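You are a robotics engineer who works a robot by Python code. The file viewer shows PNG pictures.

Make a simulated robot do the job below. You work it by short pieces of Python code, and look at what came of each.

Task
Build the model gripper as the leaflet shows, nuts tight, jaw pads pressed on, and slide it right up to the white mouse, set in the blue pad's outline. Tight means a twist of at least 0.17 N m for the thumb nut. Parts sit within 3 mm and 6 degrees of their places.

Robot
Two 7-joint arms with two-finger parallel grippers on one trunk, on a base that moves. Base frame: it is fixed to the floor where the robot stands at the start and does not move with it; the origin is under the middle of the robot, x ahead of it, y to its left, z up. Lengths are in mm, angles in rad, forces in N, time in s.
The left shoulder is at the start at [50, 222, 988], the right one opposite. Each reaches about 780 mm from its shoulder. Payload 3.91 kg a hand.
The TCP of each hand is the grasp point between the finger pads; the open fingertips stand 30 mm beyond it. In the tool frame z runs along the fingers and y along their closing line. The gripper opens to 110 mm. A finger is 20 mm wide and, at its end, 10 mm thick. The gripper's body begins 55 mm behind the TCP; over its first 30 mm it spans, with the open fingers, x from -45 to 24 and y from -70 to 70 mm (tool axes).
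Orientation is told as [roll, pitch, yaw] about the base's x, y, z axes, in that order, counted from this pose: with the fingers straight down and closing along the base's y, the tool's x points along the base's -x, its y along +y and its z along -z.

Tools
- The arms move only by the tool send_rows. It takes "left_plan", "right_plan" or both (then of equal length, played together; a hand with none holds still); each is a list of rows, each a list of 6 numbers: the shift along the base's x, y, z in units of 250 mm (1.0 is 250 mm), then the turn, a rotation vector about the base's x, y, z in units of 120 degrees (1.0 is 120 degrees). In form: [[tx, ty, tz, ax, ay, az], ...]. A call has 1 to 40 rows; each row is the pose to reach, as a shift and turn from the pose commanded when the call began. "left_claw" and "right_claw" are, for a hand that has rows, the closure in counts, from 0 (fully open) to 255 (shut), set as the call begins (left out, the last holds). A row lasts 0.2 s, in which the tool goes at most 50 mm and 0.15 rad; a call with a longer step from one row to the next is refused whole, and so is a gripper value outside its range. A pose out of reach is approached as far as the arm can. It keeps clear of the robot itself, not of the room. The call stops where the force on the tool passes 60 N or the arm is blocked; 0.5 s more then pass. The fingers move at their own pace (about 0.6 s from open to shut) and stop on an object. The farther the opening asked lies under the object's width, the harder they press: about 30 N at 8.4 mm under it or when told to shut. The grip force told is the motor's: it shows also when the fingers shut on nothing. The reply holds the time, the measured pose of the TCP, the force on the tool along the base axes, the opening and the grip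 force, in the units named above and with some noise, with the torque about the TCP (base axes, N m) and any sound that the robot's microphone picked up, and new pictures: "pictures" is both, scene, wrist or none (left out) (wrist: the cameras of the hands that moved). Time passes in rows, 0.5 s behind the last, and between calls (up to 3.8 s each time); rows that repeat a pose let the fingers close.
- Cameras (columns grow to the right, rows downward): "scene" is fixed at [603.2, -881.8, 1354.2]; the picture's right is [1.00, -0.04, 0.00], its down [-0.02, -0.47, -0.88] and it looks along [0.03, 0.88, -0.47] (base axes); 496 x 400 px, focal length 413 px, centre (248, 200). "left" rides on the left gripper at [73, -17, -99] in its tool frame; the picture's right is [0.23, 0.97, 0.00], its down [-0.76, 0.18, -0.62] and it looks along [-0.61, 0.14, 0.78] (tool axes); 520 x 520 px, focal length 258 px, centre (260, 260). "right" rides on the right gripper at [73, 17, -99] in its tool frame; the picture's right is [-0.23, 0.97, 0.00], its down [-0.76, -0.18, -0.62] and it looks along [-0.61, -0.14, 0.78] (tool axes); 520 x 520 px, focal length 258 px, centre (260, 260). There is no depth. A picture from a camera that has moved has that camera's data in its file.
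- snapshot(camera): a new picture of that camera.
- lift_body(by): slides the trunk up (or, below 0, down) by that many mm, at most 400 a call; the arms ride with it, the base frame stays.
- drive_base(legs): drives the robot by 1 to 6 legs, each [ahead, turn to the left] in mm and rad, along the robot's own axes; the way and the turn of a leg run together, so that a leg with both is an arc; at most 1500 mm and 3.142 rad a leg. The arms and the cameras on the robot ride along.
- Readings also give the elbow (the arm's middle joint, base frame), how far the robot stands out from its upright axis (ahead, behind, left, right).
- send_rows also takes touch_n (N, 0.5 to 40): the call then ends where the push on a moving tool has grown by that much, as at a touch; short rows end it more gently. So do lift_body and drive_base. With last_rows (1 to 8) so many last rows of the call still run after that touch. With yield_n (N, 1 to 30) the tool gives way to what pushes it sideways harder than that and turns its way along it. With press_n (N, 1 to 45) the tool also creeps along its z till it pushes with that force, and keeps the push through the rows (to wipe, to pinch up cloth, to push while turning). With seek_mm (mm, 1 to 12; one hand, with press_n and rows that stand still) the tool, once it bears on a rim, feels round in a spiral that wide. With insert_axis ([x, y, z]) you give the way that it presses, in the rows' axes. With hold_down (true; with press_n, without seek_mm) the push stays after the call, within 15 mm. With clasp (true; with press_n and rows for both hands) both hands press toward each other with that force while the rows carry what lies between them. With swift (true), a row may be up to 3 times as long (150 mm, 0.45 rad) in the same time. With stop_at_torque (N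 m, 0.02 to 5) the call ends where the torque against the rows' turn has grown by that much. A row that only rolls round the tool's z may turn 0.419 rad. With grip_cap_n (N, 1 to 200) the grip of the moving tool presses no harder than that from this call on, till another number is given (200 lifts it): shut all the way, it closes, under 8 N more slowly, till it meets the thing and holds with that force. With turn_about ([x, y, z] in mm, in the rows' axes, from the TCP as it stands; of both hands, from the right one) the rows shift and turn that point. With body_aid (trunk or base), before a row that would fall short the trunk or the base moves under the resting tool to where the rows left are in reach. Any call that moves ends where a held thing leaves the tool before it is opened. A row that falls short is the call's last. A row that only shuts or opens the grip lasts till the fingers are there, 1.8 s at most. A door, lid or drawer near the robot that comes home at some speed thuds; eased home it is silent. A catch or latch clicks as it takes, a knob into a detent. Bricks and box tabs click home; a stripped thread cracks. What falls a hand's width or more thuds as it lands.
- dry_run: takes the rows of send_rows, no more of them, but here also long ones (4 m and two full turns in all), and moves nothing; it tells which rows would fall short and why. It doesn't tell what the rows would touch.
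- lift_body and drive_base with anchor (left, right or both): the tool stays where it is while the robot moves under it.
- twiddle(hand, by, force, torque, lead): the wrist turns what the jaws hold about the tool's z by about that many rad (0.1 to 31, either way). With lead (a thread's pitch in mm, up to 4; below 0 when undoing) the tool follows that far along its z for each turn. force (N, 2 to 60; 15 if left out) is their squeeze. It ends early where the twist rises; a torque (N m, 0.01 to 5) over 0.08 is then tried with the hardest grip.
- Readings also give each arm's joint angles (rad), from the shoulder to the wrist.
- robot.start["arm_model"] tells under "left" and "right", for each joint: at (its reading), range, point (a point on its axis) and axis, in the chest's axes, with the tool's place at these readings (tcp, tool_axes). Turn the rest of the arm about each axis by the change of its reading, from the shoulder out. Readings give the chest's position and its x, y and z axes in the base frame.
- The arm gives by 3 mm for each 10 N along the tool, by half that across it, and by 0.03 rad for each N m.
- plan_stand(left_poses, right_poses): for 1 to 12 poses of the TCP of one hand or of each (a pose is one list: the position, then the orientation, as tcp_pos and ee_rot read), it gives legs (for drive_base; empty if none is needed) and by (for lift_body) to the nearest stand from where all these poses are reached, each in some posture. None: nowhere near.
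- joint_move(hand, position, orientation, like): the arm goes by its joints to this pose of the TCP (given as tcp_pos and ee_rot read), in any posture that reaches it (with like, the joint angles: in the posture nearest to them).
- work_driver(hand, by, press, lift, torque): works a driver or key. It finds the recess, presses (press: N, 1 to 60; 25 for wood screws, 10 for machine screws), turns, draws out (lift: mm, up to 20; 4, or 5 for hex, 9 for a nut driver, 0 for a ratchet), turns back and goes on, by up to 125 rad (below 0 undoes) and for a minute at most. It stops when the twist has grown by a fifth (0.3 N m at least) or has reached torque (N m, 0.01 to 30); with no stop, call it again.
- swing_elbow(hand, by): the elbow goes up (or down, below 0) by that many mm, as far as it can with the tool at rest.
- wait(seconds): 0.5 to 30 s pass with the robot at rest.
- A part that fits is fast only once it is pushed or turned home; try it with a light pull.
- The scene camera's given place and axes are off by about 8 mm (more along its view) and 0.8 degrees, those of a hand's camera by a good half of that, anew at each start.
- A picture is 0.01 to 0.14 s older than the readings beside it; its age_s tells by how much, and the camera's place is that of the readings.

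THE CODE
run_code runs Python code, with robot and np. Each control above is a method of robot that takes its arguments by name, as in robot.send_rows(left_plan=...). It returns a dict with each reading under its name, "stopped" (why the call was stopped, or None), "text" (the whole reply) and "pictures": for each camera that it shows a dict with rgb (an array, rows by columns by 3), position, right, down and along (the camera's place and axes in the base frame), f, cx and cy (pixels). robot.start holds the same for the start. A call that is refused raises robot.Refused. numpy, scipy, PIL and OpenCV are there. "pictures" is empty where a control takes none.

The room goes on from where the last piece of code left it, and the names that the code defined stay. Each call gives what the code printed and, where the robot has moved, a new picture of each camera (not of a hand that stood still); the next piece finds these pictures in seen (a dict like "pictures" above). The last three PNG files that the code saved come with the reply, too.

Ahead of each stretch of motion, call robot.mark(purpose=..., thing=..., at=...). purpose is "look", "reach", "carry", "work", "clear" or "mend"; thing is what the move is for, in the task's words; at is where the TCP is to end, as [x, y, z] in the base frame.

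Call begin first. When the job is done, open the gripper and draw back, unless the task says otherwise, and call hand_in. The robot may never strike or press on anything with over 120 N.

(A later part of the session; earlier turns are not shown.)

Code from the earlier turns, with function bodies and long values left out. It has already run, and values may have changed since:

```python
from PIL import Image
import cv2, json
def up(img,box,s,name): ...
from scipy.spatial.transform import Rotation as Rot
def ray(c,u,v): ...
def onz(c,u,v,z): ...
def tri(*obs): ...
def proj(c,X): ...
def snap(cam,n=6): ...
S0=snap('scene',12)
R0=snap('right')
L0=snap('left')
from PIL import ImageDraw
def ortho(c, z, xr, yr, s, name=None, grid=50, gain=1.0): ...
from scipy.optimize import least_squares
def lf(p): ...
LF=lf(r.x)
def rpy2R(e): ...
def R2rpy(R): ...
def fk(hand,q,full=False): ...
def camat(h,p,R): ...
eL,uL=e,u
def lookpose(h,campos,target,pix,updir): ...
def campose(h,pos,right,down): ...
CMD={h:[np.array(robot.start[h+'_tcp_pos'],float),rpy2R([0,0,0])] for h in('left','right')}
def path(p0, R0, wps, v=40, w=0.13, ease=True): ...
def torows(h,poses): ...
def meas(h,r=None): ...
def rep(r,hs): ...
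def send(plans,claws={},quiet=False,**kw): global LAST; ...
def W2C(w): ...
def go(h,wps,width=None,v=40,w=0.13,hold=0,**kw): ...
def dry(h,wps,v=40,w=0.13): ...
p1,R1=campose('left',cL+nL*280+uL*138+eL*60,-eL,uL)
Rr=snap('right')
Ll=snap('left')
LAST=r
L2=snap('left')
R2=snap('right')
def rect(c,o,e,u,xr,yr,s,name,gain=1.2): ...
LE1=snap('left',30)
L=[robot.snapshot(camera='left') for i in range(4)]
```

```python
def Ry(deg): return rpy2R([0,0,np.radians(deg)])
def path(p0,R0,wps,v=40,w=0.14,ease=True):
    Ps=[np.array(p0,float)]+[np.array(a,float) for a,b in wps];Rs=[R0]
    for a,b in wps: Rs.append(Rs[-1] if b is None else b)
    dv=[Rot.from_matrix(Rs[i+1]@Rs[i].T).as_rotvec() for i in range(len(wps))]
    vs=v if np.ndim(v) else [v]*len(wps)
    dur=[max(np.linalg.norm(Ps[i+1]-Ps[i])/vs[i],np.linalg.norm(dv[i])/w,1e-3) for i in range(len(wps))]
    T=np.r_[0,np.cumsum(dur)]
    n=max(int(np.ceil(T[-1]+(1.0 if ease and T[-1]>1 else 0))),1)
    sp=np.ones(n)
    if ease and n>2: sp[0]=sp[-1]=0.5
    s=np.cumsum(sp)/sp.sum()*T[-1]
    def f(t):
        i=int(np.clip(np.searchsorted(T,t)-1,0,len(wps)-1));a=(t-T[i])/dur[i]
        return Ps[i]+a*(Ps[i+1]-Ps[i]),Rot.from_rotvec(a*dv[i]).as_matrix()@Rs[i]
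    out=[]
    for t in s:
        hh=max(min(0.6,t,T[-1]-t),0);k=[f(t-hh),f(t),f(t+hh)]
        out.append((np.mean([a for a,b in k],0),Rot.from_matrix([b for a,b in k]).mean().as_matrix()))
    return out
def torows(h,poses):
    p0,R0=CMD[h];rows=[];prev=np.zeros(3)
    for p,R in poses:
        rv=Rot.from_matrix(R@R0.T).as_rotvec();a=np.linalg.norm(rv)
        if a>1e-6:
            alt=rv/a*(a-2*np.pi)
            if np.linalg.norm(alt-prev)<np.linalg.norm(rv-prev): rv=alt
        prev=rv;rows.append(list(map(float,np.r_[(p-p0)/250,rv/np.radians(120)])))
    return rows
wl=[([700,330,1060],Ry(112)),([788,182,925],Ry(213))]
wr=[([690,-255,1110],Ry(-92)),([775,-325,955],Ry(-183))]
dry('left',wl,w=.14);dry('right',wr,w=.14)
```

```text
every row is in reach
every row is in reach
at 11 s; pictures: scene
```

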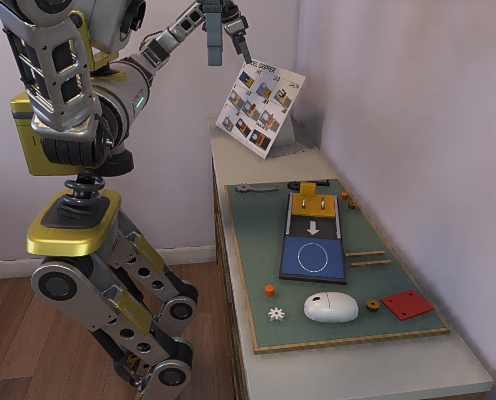

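```python
VIEWS={}
def reg(name,c,h,p,e,w=None):
    c['hand']=h;c['tcp']=np.array(p,float);c['R']=rpy2R(e);c['w']=w;c['given']={k:np.array(c[k]) for k in('position','right','down','along')};VIEWS[name]=c;return c
reg('L0',L0,'left',[452.5,103.3,1073.9],[-.001,-.002,0],109.8);reg('Ll',Ll,'left',[452.7,103.3,1203.9],[-.001,-.002,0],109.8);reg('L2',L2,'left',[750.7,103.1,1203.4],[-.001,-.002,0],109.8);reg('LE1',LE1,'left',[649.2,548.4,1140.9],[0.089,-0.371,0.187],109.8)
reg('R0',R0,'right',[285.7,-186.1,1138.6],[.001,0,0],109.9);reg('Rr',Rr,'right',[286.6,-187,1268.9],[.001,0,0],109.9);reg('R2',R2,'right',[584.9,-186.1,1268.7],[.001,0,0],109.9)
def view(name,h,n=10):
    c=reg(name,snap(h,n),h,LAST[h+'_tcp_pos'],LAST[h+'_ee_rot'],LAST[h+'_width']);c['q']=LAST[h+'_joint angles'];c['chest']=LAST['chest position']
    print(name,'cam in tool',c['R'].T@(c['position']-c['tcp']),'fk',fk(h,c['q'])[0]+c['chest']);return c
robot.mark(purpose='reach',thing='white mouse (right hand), black jaw (left hand)',at=[775,-325,955])
send({'left':path(*CMD['left'],wl),'right':path(*CMD['right'],wr,w=0.127)},{'left':W2C(72),'right':W2C(84)})
L3=view('L3','left');R3=view('R3','right');S3=snap('scene')
up(L3['rgb'],(0,0,520,330),3,'a.png');up(R3['rgb'],(0,0,520,350),3,'b.png')
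```

```text
t 17.3 stopped: None {"left joints allow a turn about the tool's z of": [4.363, -1.745], "right joints allow a turn about the tool's z of": [2.618, -3.491], 'stops so far': 1}
  left [788.4, 182.2, 926.4] [-0.003, -0.002, -2.563] F [0.4, 0.3, -0.6] T [0.01, 0.01, 0.0] w 71.9 g 0.0 
   q [1.904, 0.613, -2.061, 1.576, -1.29, 1.29, 1.435] elb [591.5, 377.9, 1190.9] chest [298.1, -0.5, 1118.8] cmd [788. 182. 925.]
  right [774.2, -325.1, 955.4] [-0.004, -0.006, 3.086] F [0.2, -0.5, 0.0] T [-0.02, 0.01, -0.02] w 84.0 g 0.0 
   q [-0.819, 2.405, 0.49, 1.578, -0.974, 1.127, 0.457] elb [524.0, -413.9, 1261.4] chest [298.1, -0.5, 1118.8] cmd [ 775. -325.  955.]
L3 cam in tool [ 72.078 -18.424 -99.39 ] fk [787.217 181.871 927.509]
R3 cam in tool [ 74.86   18.337 -99.825] fk [ 774.708 -326.689  956.307]
at 17 s; pictures: scene, right, left, a.png, b.png
```

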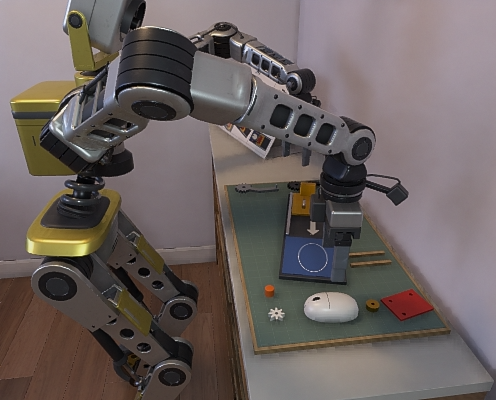

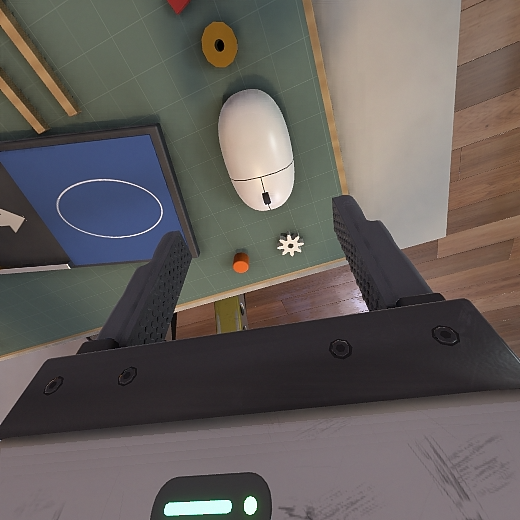

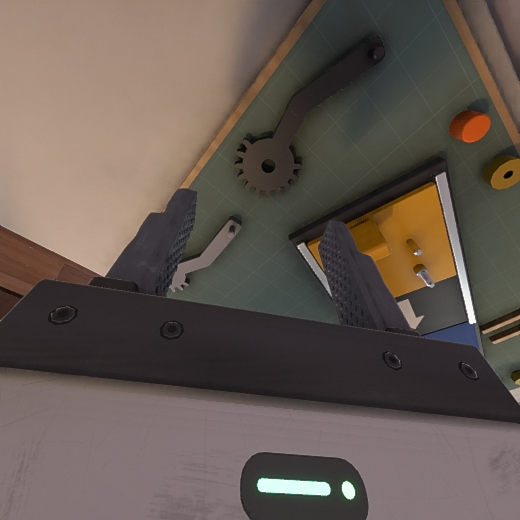

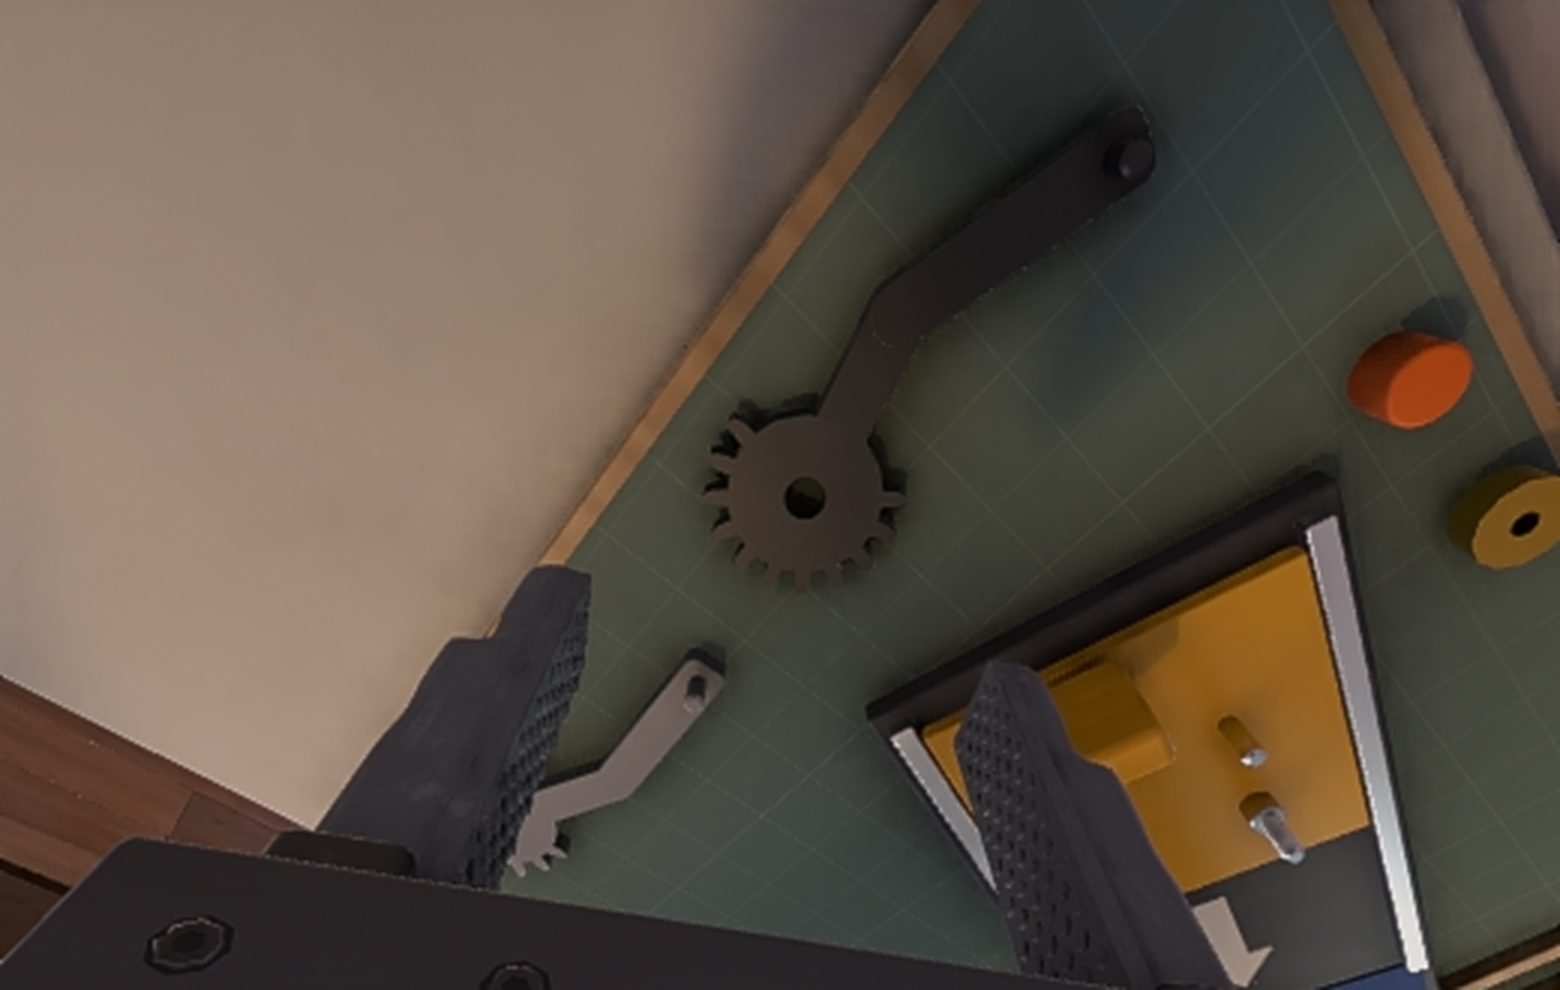

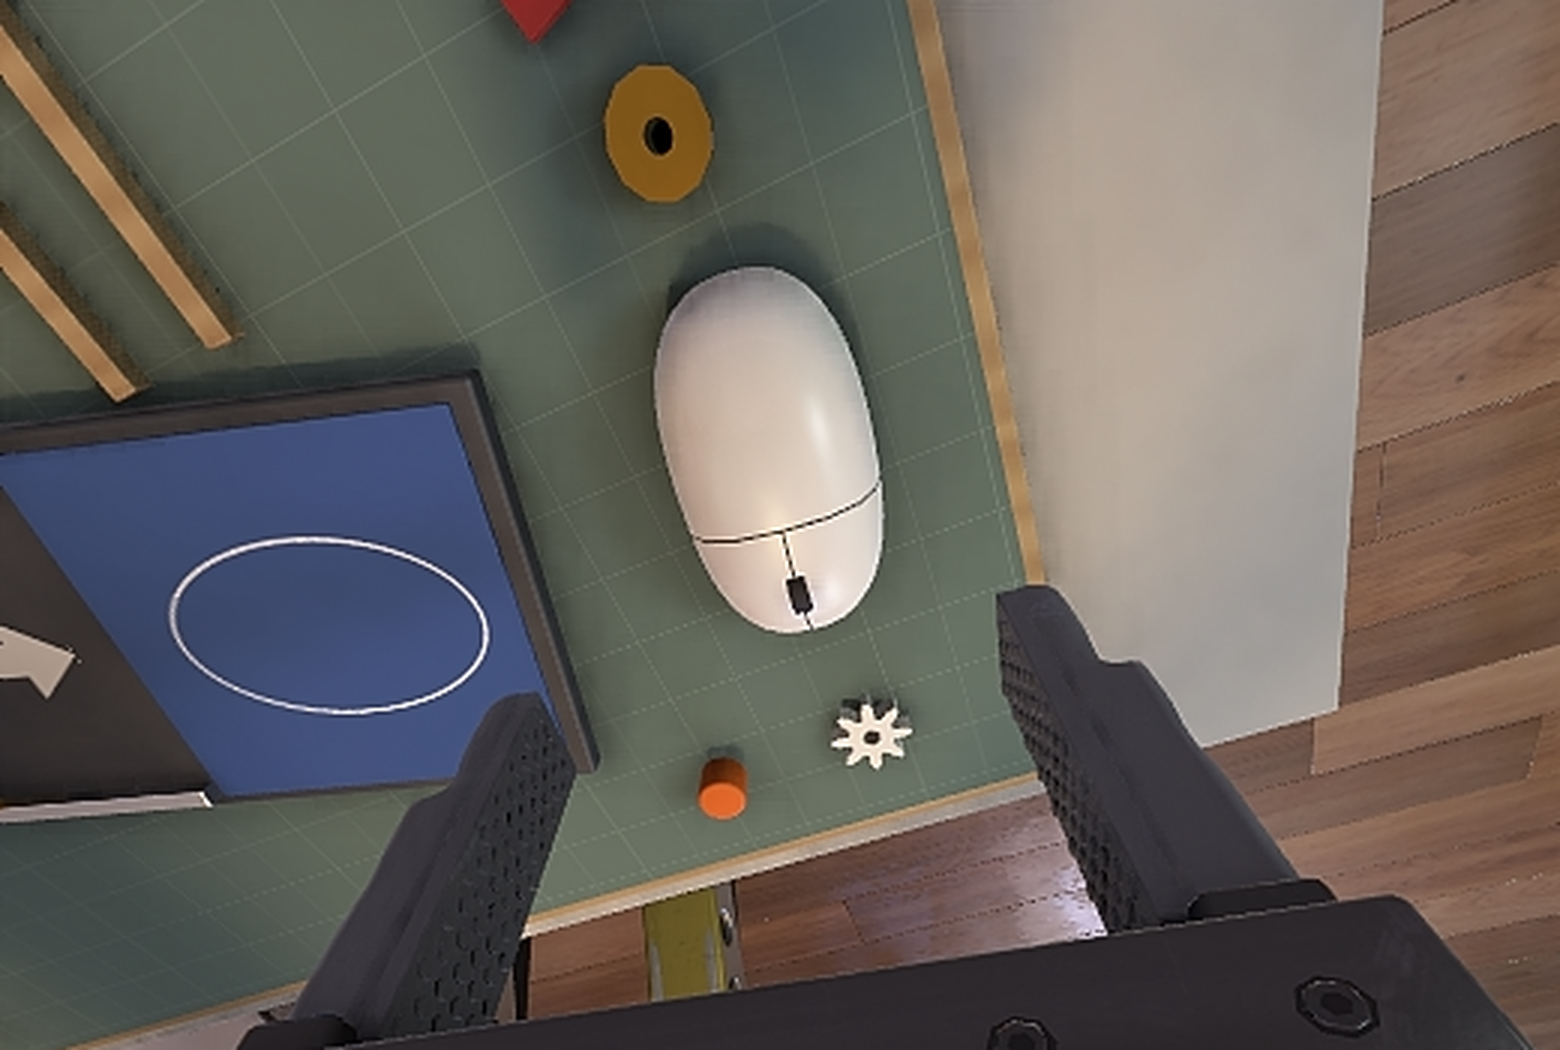

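```python
def crop(c,u,v,r=24,s=10,gain=1.0,marks=None,gamma=1.0):
    x0,y0=int(round(u))-r,int(round(v))-r
    a=np.clip(np.asarray(c['rgb'],float)*gain,0,255);a=255*(a/255)**gamma
    I=Image.fromarray(a.astype(np.uint8)).crop((x0,y0,x0+2*r,y0+2*r)).resize((2*r*s,2*r*s),Image.BICUBIC);D=ImageDraw.Draw(I,'RGBA')
    for k in range(2*r):
        if (x0+k)%10==0: D.line([(k*s,0),(k*s,2*r*s)],fill=(0,255,255,50));D.text((k*s+2,2),str(x0+k),fill=(0,255,255,255))
        if (y0+k)%10==0: D.line([(0,k*s),(2*r*s,k*s)],fill=(0,255,255,50));D.text((2,k*s+2),str(y0+k),fill=(0,255,255,255))
    if marks is not None:
        for a,b in np.reshape(marks,(-1,2)): D.ellipse([((a-x0)*s-1.5,(b-y0)*s-1.5),((a-x0)*s+1.5,(b-y0)*s+1.5)],fill=(0,255,0,255))
    return I
def sheet(ims,cols,name):
    w=max(i.width for i in ims);h=max(i.height for i in ims);rows=-(-len(ims)//cols)
    S=Image.new('RGB',(w*cols,h*rows))
    for k,i in enumerate(ims): S.paste(i,((k%cols)*w,(k//cols)*h))
    S.save(name)
sheet([crop(L2,150,200,25,8,1.6),crop(L2,362,245,25,8,1.6),crop(L3,185,205,25,8,2.2),crop(L3,332,238,25,8,2.2),
       crop(R2,158,252,25,8,1.4),crop(R2,368,210,25,8,1.4),crop(R3,178,248,25,8,1.8),crop(R3,342,215,25,8,1.8)],4,'a.png')
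sheet([crop(L3,420,262,35,12,1.6),crop(L2,210,148,35,12,1.4)],2,'b.png')
up(S3['rgb'],(290,110,430,290),6,'c.png')
```

```text
at 17 s; pictures: a.png, b.png, c.png
```

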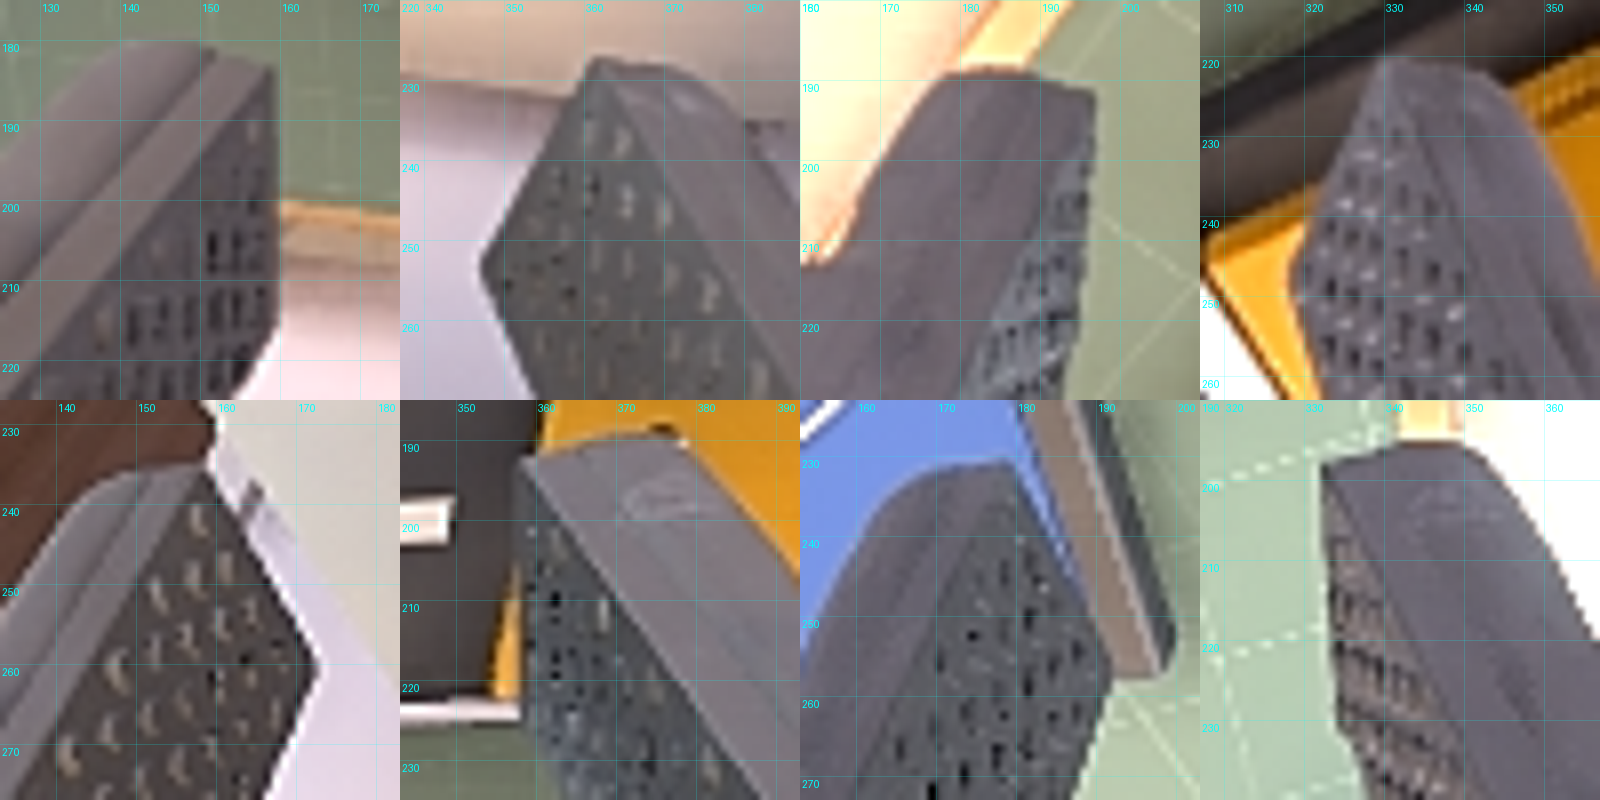

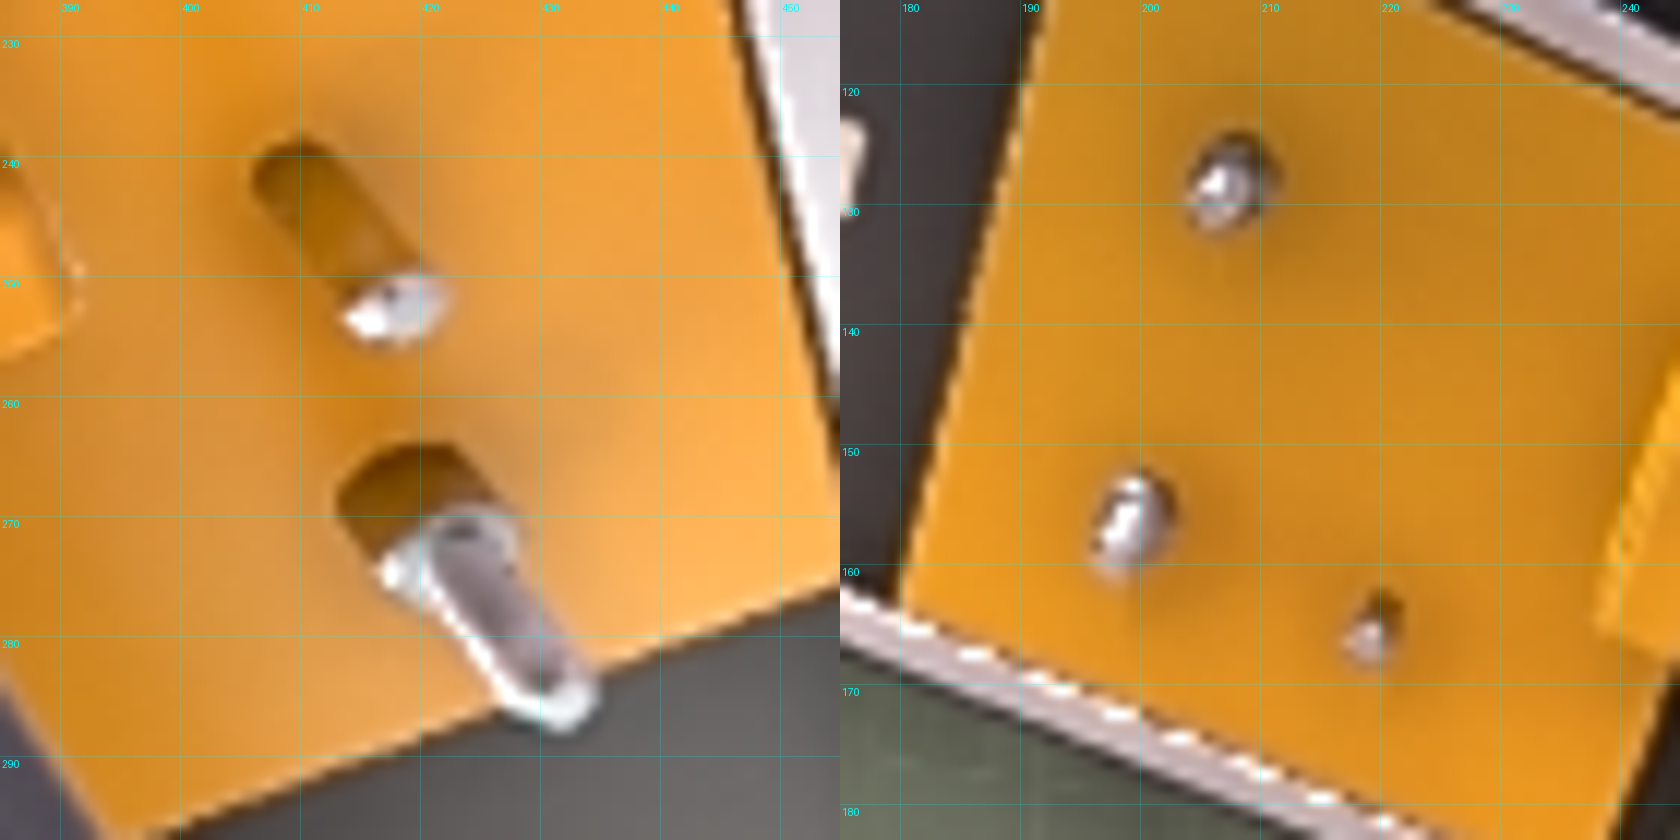

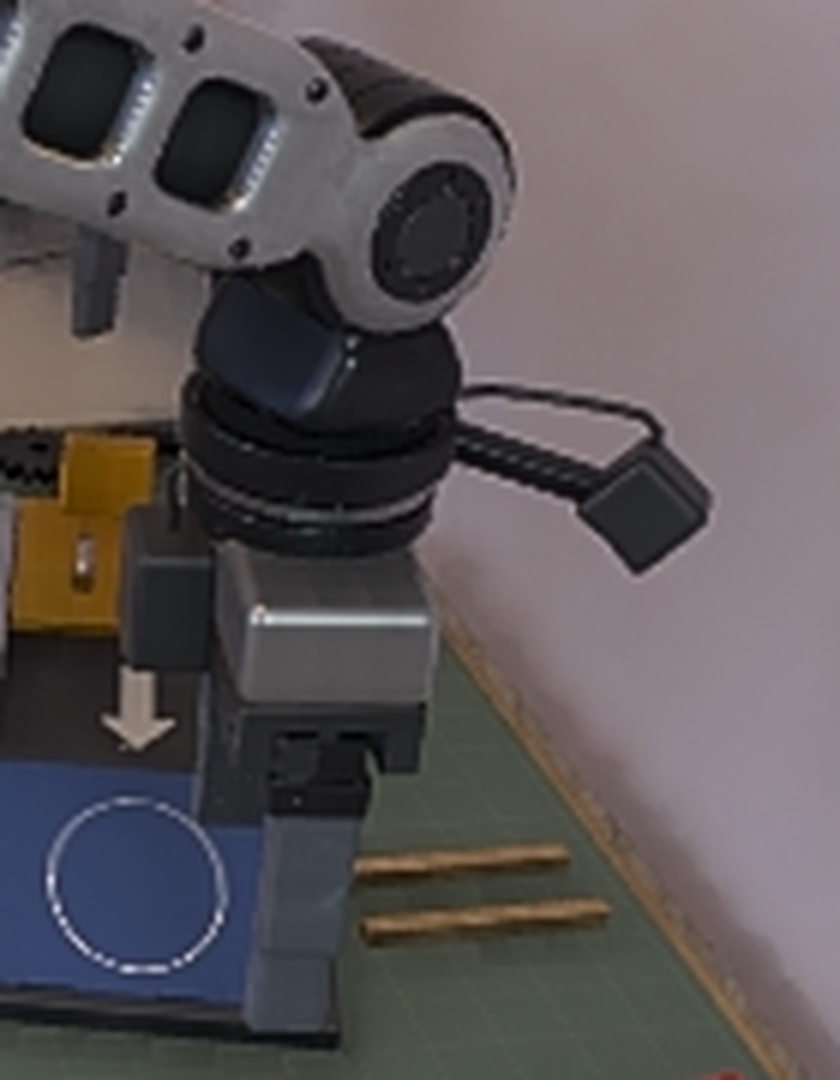

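```python
S0['hand']='scene';S0['given']={k:np.array(S0[k]) for k in('position','right','down','along')};VIEWS['S0']=S0
def orth(M): return Rot.from_matrix(M).as_matrix()
NOM={'left':(np.array([73,-17.2,-99.3]),orth(np.array([[0.227,0.974,0],[-0.762,0.178,-0.623],[-0.6065,0.1415,0.7824]]).T)),
     'right':(np.array([73,17.2,-99.3]),orth(np.array([[-0.227,0.974,0],[-0.762,-0.178,-0.623],[-0.6065,-0.1415,0.7824]]).T))}
PAR={};PRI={}
def par(n,v,s,keep=False):
    v=np.atleast_1d(np.array(v,float))
    if not(keep and n in PAR): PAR[n]=v.copy()
    PRI[n]=(v.copy(),np.ones(len(v))*s)
for h in('left','right'): par('m_'+h,np.zeros(6),np.array([3,3,3,8,8,8]));par('f_'+h,[0,0],np.array([5,10]))
par('m_scene',np.zeros(6),np.array([8,8,12,14,14,14]));par('f_scene',[0,0],np.array([5,10]))
def rv(v):
    return cv2.Rodrigues(np.asarray(v,float))[0]
def toolpose(n,P=PAR):
    c=VIEWS[n]
    if 'tp' not in c:
        g=c['given'];Rc=orth(np.stack([g['right'],g['down'],g['along']],1));t,M=NOM[c['hand']]
        R=Rot.from_matrix([Rc@M.T,c['R']]).mean().as_matrix();c['tp']=(0.5*(g['position']-R@t)+0.5*c['tcp'],R)
    d=P.get('v_'+n,np.zeros(6));p,R=c['tp'];return p+d[:3],rv(d[3:]*1e-3)@R
def cam(n,P=PAR):
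    c=VIEWS[n];h=c['hand'];m=P['m_'+h]
    if h=='scene':
        g=c['given'];M=orth(np.stack([g['right'],g['down'],g['along']],1));p=g['position']+M@m[:3];M=M@rv(m[3:]*1e-3)
    else:
        tp,R=toolpose(n,P);t,M=NOM[h];p=tp+R@(t+m[:3]);M=R@M@rv(m[3:]*1e-3)
    return dict(position=p,right=M[:,0],down=M[:,1],along=M[:,2],f=c['f']*(1+P['f_'+h][0]*1e-3),k=P['f_'+h][1]*1e-3,cx=c['cx'],cy=c['cy'],rgb=c['rgb'])
def proj(c,X):
    d=np.asarray(X,float)-c['position'];z=d@c['along'];a=(d@c['right'])/z;b=(d@c['down'])/z;s=c['f']*(1+c.get('k',0)*np.minimum(a*a+b*b,3))
    return np.stack([c['cx']+s*a,c['cy']+s*b],-1)
def ray(c,u,v):
    a=(u-c['cx'])/c['f'];b=(v-c['cy'])/c['f'];s=1
    for i in range(5): s=1/(1+c.get('k',0)*(a*a+b*b)*s*s)
    d=np.array(c['along'])+np.array(c['right'])*a*s+np.array(c['down'])*b*s
    return np.array(c['position'],float),d/np.linalg.norm(d)
def addv(n): par('v_'+n,np.zeros(6),np.array([.6,.6,.6,1.5,1.5,1.5]),keep=True)
for n in VIEWS:
    if n!='S0': addv(n)
s0=lambda a,b:('S0',215+a/5,165+b/5);r2=lambda a,b:('R2',100+a/3.5,60+b/3.5);l2=lambda a,b:('L2',a/3,b/3);ll=lambda a,b:('Ll',a/3,60+b/3);l3=lambda a,b:('L3',a/3,b/3);r3=lambda a,b:('R3',a/3,b/3)
l0=lambda a,b:('L0',180+a/3.5,180+b/3.5);r0=lambda a,b:('R0',180+a/3.5,220+b/3.5)
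PTS={'wheel':[s0(506,668),r2(403,530),ll(60,490),r3(799,595)],
'nut2':[s0(789,693),r2(459,648),r3(659,135)],
'nut1':[s0(689,192),l2(648,610),l3(1525,522)],
'ghole':[s0(146,110),l2(979,120),r2(1273,108),ll(816,479),l0(333,269)],
'bhole':[l2(894,455),l3(805,498),r2(1226,399),ll(780,641)],
'arrow':[s0(490,353),l2(415,335),r2(776,495),ll(436,585),r3(77,657),l3(1252,993)],
'slideFN':[s0(384,246),l2(587,299),r2(921,409),ll(555,572)],
'slideBF':[l2(714,561),l3(1304,545)],
'pinion':[s0(307,741),r2(358,411),r3(872,737),ll(37,373),r0(200,327)],
'pad2':[s0(272,613),r2(446,381),r3(723,800),ll(131,386),r0(282,314)],
'pad1':[s0(648,143),l2(727,616),l3(1430,383)],
'blueFF':[s0(642,566),r3(448,403),r2(548,585),l2(107,323)],
'seam':[r3(784,532),s0(555,637)],
'matNL':[s0(47,101),l0(432,179),r0(1082,60),ll(884,413)],
'matNR':[s0(199,930),r2(221,369),r0(82,294)],
'gpin':[s0(306,99),l2(900,335),l3(695,703),r2(1221,306),l0(273,410)],
'postF':[s0(541,175),('L2',197.6,159.8),('L3',431.3,285.3)],
'postP':[('L2',218.8,166.6),('L3',418.3,253)],
}
for k,o in PTS.items(): par('p_'+k,tri(*[(cam(n),u,v) for n,u,v in o])[0],100)
# fingertips: view, side, xsign, u, v
FT=[('L2',-1,1,159.3,183.2),('L2',-1,-1,160,215.5),('L2',1,1,361.2,227),('L2',1,-1,346.6,253.2),('L3',-1,1,197,191.3),('L3',1,1,329.3,219.6),('L3',1,-1,317.8,247),
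    ('R2',-1,1,158.3,234.8),('R2',-1,-1,173,261),('R2',1,1,357.5,192.3),('R3',-1,1,179.5,230.2),('R3',-1,-1,192.2,257.3),('R3',1,1,332,197.8),('R3',1,-1,333.8,229.5)]
par('fing',[10,-10,30],np.array([1,1,.5]))
def res_pts(P,C):
    r=[]
    for k,o in PTS.items():
        for n,u,v in o: r+=list((proj(C(n),P['p_'+k])-(u,v))/0.4)
    for n,sd,xs,u,v in FT:
        tp,R=toolpose(n,P);f=P['fing'];r+=list((proj(C(n),tp+R@np.array([f[0] if xs>0 else f[1],sd*VIEWS[n]['w']/2,f[2]]))-(u,v))/0.4)
    r.append((P['fing'][0]+P['fing'][1])/0.4)
    return np.array(r)
def solve(names,funs,verbose=True):
    sz=[len(PAR[n]) for n in names];ix=np.r_[0,np.cumsum(sz)]
    m=np.concatenate([PRI[n][0] for n in names]);s=np.concatenate([PRI[n][1] for n in names])
    def unp(x):
        P=dict(PAR)
        for i,n in enumerate(names):P[n]=x[ix[i]:ix[i+1]]
        return P
    def f(x):
        P=unp(x);cc={}
        def C(n):
            if n not in cc: cc[n]=cam(n,P)
            return cc[n]
        r=np.concatenate([g(P,C) for g in funs]);r=np.sign(r)*np.sqrt(4*np.log1p(r*r/4))
        return np.r_[r,(x-m)/s]
    o=least_squares(f,np.concatenate([PAR[n] for n in names]),method='lm' ,diff_step=None,max_nfev=20*len(m)+200,xtol=1e-7,ftol=1e-6)
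    PAR.update(unp(o.x));sd=np.sqrt(np.diag(np.linalg.inv(o.jac.T@o.jac)))
    if verbose:
        print('rms',np.sqrt(np.mean(o.fun**2)),len(o.fun))
        for i,n in enumerate(names):print(n,PAR[n].round(2),'+-',sd[ix[i]:ix[i+1]].round(2))
solve(list(PAR),[res_pts])
for k,o in PTS.items(): print(k,[(n,(proj(cam(n),PAR['p_'+k])-(u,v)).round(1).tolist()) for n,u,v in o])
print(res_pts(PAR,cam)[-29:]*.4)
```

```text
rms 0.5580776343044468 298
m_left [-3.74  0.14  3.7   6.61 -0.44 -1.31] +- [0.46 0.29 0.68 1.99 1.66 1.34]
f_left [0.56 3.01] +- [3.32 3.22]
m_right [ 0.06  2.23  5.92  5.07 -2.95  3.15] +- [0.45 0.27 0.67 2.04 1.55 1.35]
f_right [-3.5  1. ] +- [3.09 3.31]
m_scene [ 3.38  4.31 -7.36 -4.32  5.98  4.47] +- [3.05 3.23 4.62 2.99 2.89 4.31]
f_scene [-1.18 -0.01] +- [4.48 9.77]
v_L0 [ 0.19  0.02  0.1   0.11 -0.34 -0.23] +- [0.54 0.5  0.57 1.39 1.35 1.41]
v_Ll [ 0.11 -0.02  0.08 -0.08 -0.28  0.3 ] +- [0.53 0.53 0.56 1.25 1.25 1.23]
v_L2 [-0.42  0.2   0.25  0.66  0.83  0.43] +- [0.52 0.5  0.54 1.25 1.32 1.23]
v_LE1 [0. 0. 0. 0. 0. 0.] +- [0.6 0.6 0.6 1.5 1.5 1.5]
v_R0 [-0.01  0.06  0.06 -0.2  -0.19  0.53] +- [0.55 0.55 0.56 1.32 1.32 1.26]
v_Rr [0. 0. 0. 0. 0. 0.] +- [0.6 0.6 0.6 1.5 1.5 1.5]
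v_R2 [ 0.05  0.25 -0.09  0.18 -0.17  0.4 ] +- [0.56 0.54 0.54 1.26 1.33 1.22]
v_L3 [-0.1  -0.28 -0.44  0.41  0.03 -0.4 ] +- [0.52 0.52 0.52 1.45 1.47 1.35]
v_R3 [ 0.15 -0.21  0.05  0.03 -0.22 -1.1 ] +- [0.53 0.54 0.55 1.47 1.47 1.37]
p_wheel [ 753.32 -326.95  841.69] +- [0.61 0.6  1.17]
p_nut2 [ 860.43 -324.86  823.67] +- [0.59 0.65 1.58]
p_nut1 [924.45  52.24 823.69] +- [0.72 0.86 1.18]
p_ghole [640.88 172.99 817.78] +- [0.65 0.67 1.44]
p_bhole [794.34 182.1  818.13] +- [0.56 0.58 1.27]
p_arrow [792.58 -90.09 824.26] +- [0.54 0.59 0.98]
p_slideFN [755.04  -0.57 826.92] +- [0.65 0.63 1.32]
p_slideBF [880.21  88.9  828.99] +- [0.63 1.   1.51]
p_pinion [ 680.92 -334.72  817.34] +- [0.65 0.62 1.16]
p_pad2 [ 673.31 -274.28  824.16] +- [0.64 0.59 1.12]
p_pad1 [916.48 104.73 825.39] +- [0.71 0.81 1.27]
p_blueFF [ 825.15 -249.29  822.84] +- [0.53 0.65 1.13]
p_seam [ 771.73 -327.74  840.18] +- [0.82 0.65 2.16]
p_matNL [584.79 205.32 809.9 ] +- [1.02 0.96 1.91]
p_matNR [ 639.22 -409.08  806.85] +- [0.93 0.9  1.49]
p_gpin [732.88 163.15 828.56] +- [0.57 0.57 1.04]
p_postF [835.75  15.57 855.18] +- [0.57 0.91 1.05]
p_postP [842.48  49.98 847.1 ] +- [0.56 0.91 1.19]
fing [ 9.55 -9.52 29.72] +- [0.2  0.2  0.49]
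wheel [('S0', [-0.2, 0.1]), ('R2', [0.2, 0.3]), ('Ll', [0.1, 0.1]), ('R3', [0.1, 0.0])]
nut2 [('S0', [0.0, -0.0]), ('R2', [0.0, -0.1]), ('R3', [0.0, 0.0])]
nut1 [('S0', [-0.2, 0.1]), ('L2', [-0.0, -0.0]), ('L3', [0.0, -0.0])]
ghole [('S0', [-0.2, 0.2]), ('L2', [0.1, -0.3]), ('R2', [-0.6, 0.2]), ('Ll', [0.2, 0.3]), ('L0', [0.2, 0.2])]
bhole [('L2', [0.2, 0.0]), ('L3', [0.1, 0.0]), ('R2', [-0.1, -0.4]), ('Ll', [-0.1, 0.3])]
arrow [('S0', [-0.0, -1.5]), ('L2', [-0.4, -0.4]), ('R2', [0.0, 0.0]), ('Ll', [-0.2, -0.3]), ('R3', [-0.3, -0.2]), ('L3', [-0.2, -0.3])]
slideFN [('S0', [-0.0, -0.2]), ('L2', [-0.2, 0.2]), ('R2', [0.1, 0.1]), ('Ll', [0.1, -0.9])]
slideBF [('L2', [-0.2, 0.7]), ('L3', [-0.2, 0.0])]
pinion [('S0', [-0.4, -0.0]), ('R2', [-0.1, 0.2]), ('R3', [0.1, -0.1]), ('Ll', [0.1, -0.0]), ('R0', [0.2, 0.1])]
pad2 [('S0', [-0.4, 0.5]), ('R2', [0.2, -0.2]), ('R3', [-0.2, -0.1]), ('Ll', [-0.3, 0.3]), ('R0', [-0.0, 0.2])]
pad1 [('S0', [0.2, 0.2]), ('L2', [0.2, 0.3]), ('L3', [-0.0, 0.1])]
blueFF [('S0', [0.2, -0.1]), ('R3', [0.2, 0.1]), ('R2', [0.1, 0.2]), ('L2', [0.2, 0.0])]
seam [('R3', [-0.0, 0.1]), ('S0', [0.1, 6.9])]
matNL [('S0', [0.2, -0.2]), ('L0', [-0.0, 0.1]), ('R0', [-0.0, -0.2]), ('Ll', [-0.0, -0.2])]
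matNR [('S0', [0.6, -0.1]), ('R2', [-0.2, -0.5]), ('R0', [-0.1, -0.1])]
gpin [('S0', [0.0, -0.1]), ('L2', [-0.1, -0.1]), ('L3', [0.1, -0.1]), ('R2', [0.7, -0.0]), ('L0', [-0.2, -0.2])]
postF [('S0', [0.0, 0.4]), ('L2', [0.6, -0.2]), ('L3', [0.2, 0.1])]
postP [('L2', [-0.0, 0.0]), ('L3', [-0.0, 0.0])]
[ 0.077 -0.228 -0.383  0.593 -0.007 -0.507 -0.064 -0.057  0.589 -0.072  0.169  0.066 -0.859  0.282 -0.122  0.223 -0.147 -0.279  0.161  0.154 -0.085
  0.294  0.492 -0.466 -0.333  0.204  0.045 -0.332  0.032]
at 17 s; pictures: none, as the robot has not moved
```

```python
for h in('left','right','scene'): par('f_'+h,[0,0],np.array([1,1]))
PTS['seam']=[r3(784,532),r2(409,565)]
solve(list(PAR),[res_pts],False)
ortho(cam('R3'),823,(640,900),(-400,-80),5,'a.png',grid=20);
ortho(cam('L3'),818,(700,950),(-40,240),6,'b.png',grid=20,gain=2);
ortho(cam('L2'),826,(680,950),(-270,130),4,'c.png',grid=20,gain=1.5);
```

```text
at 17 s; pictures: a.png, b.png, c.png
```

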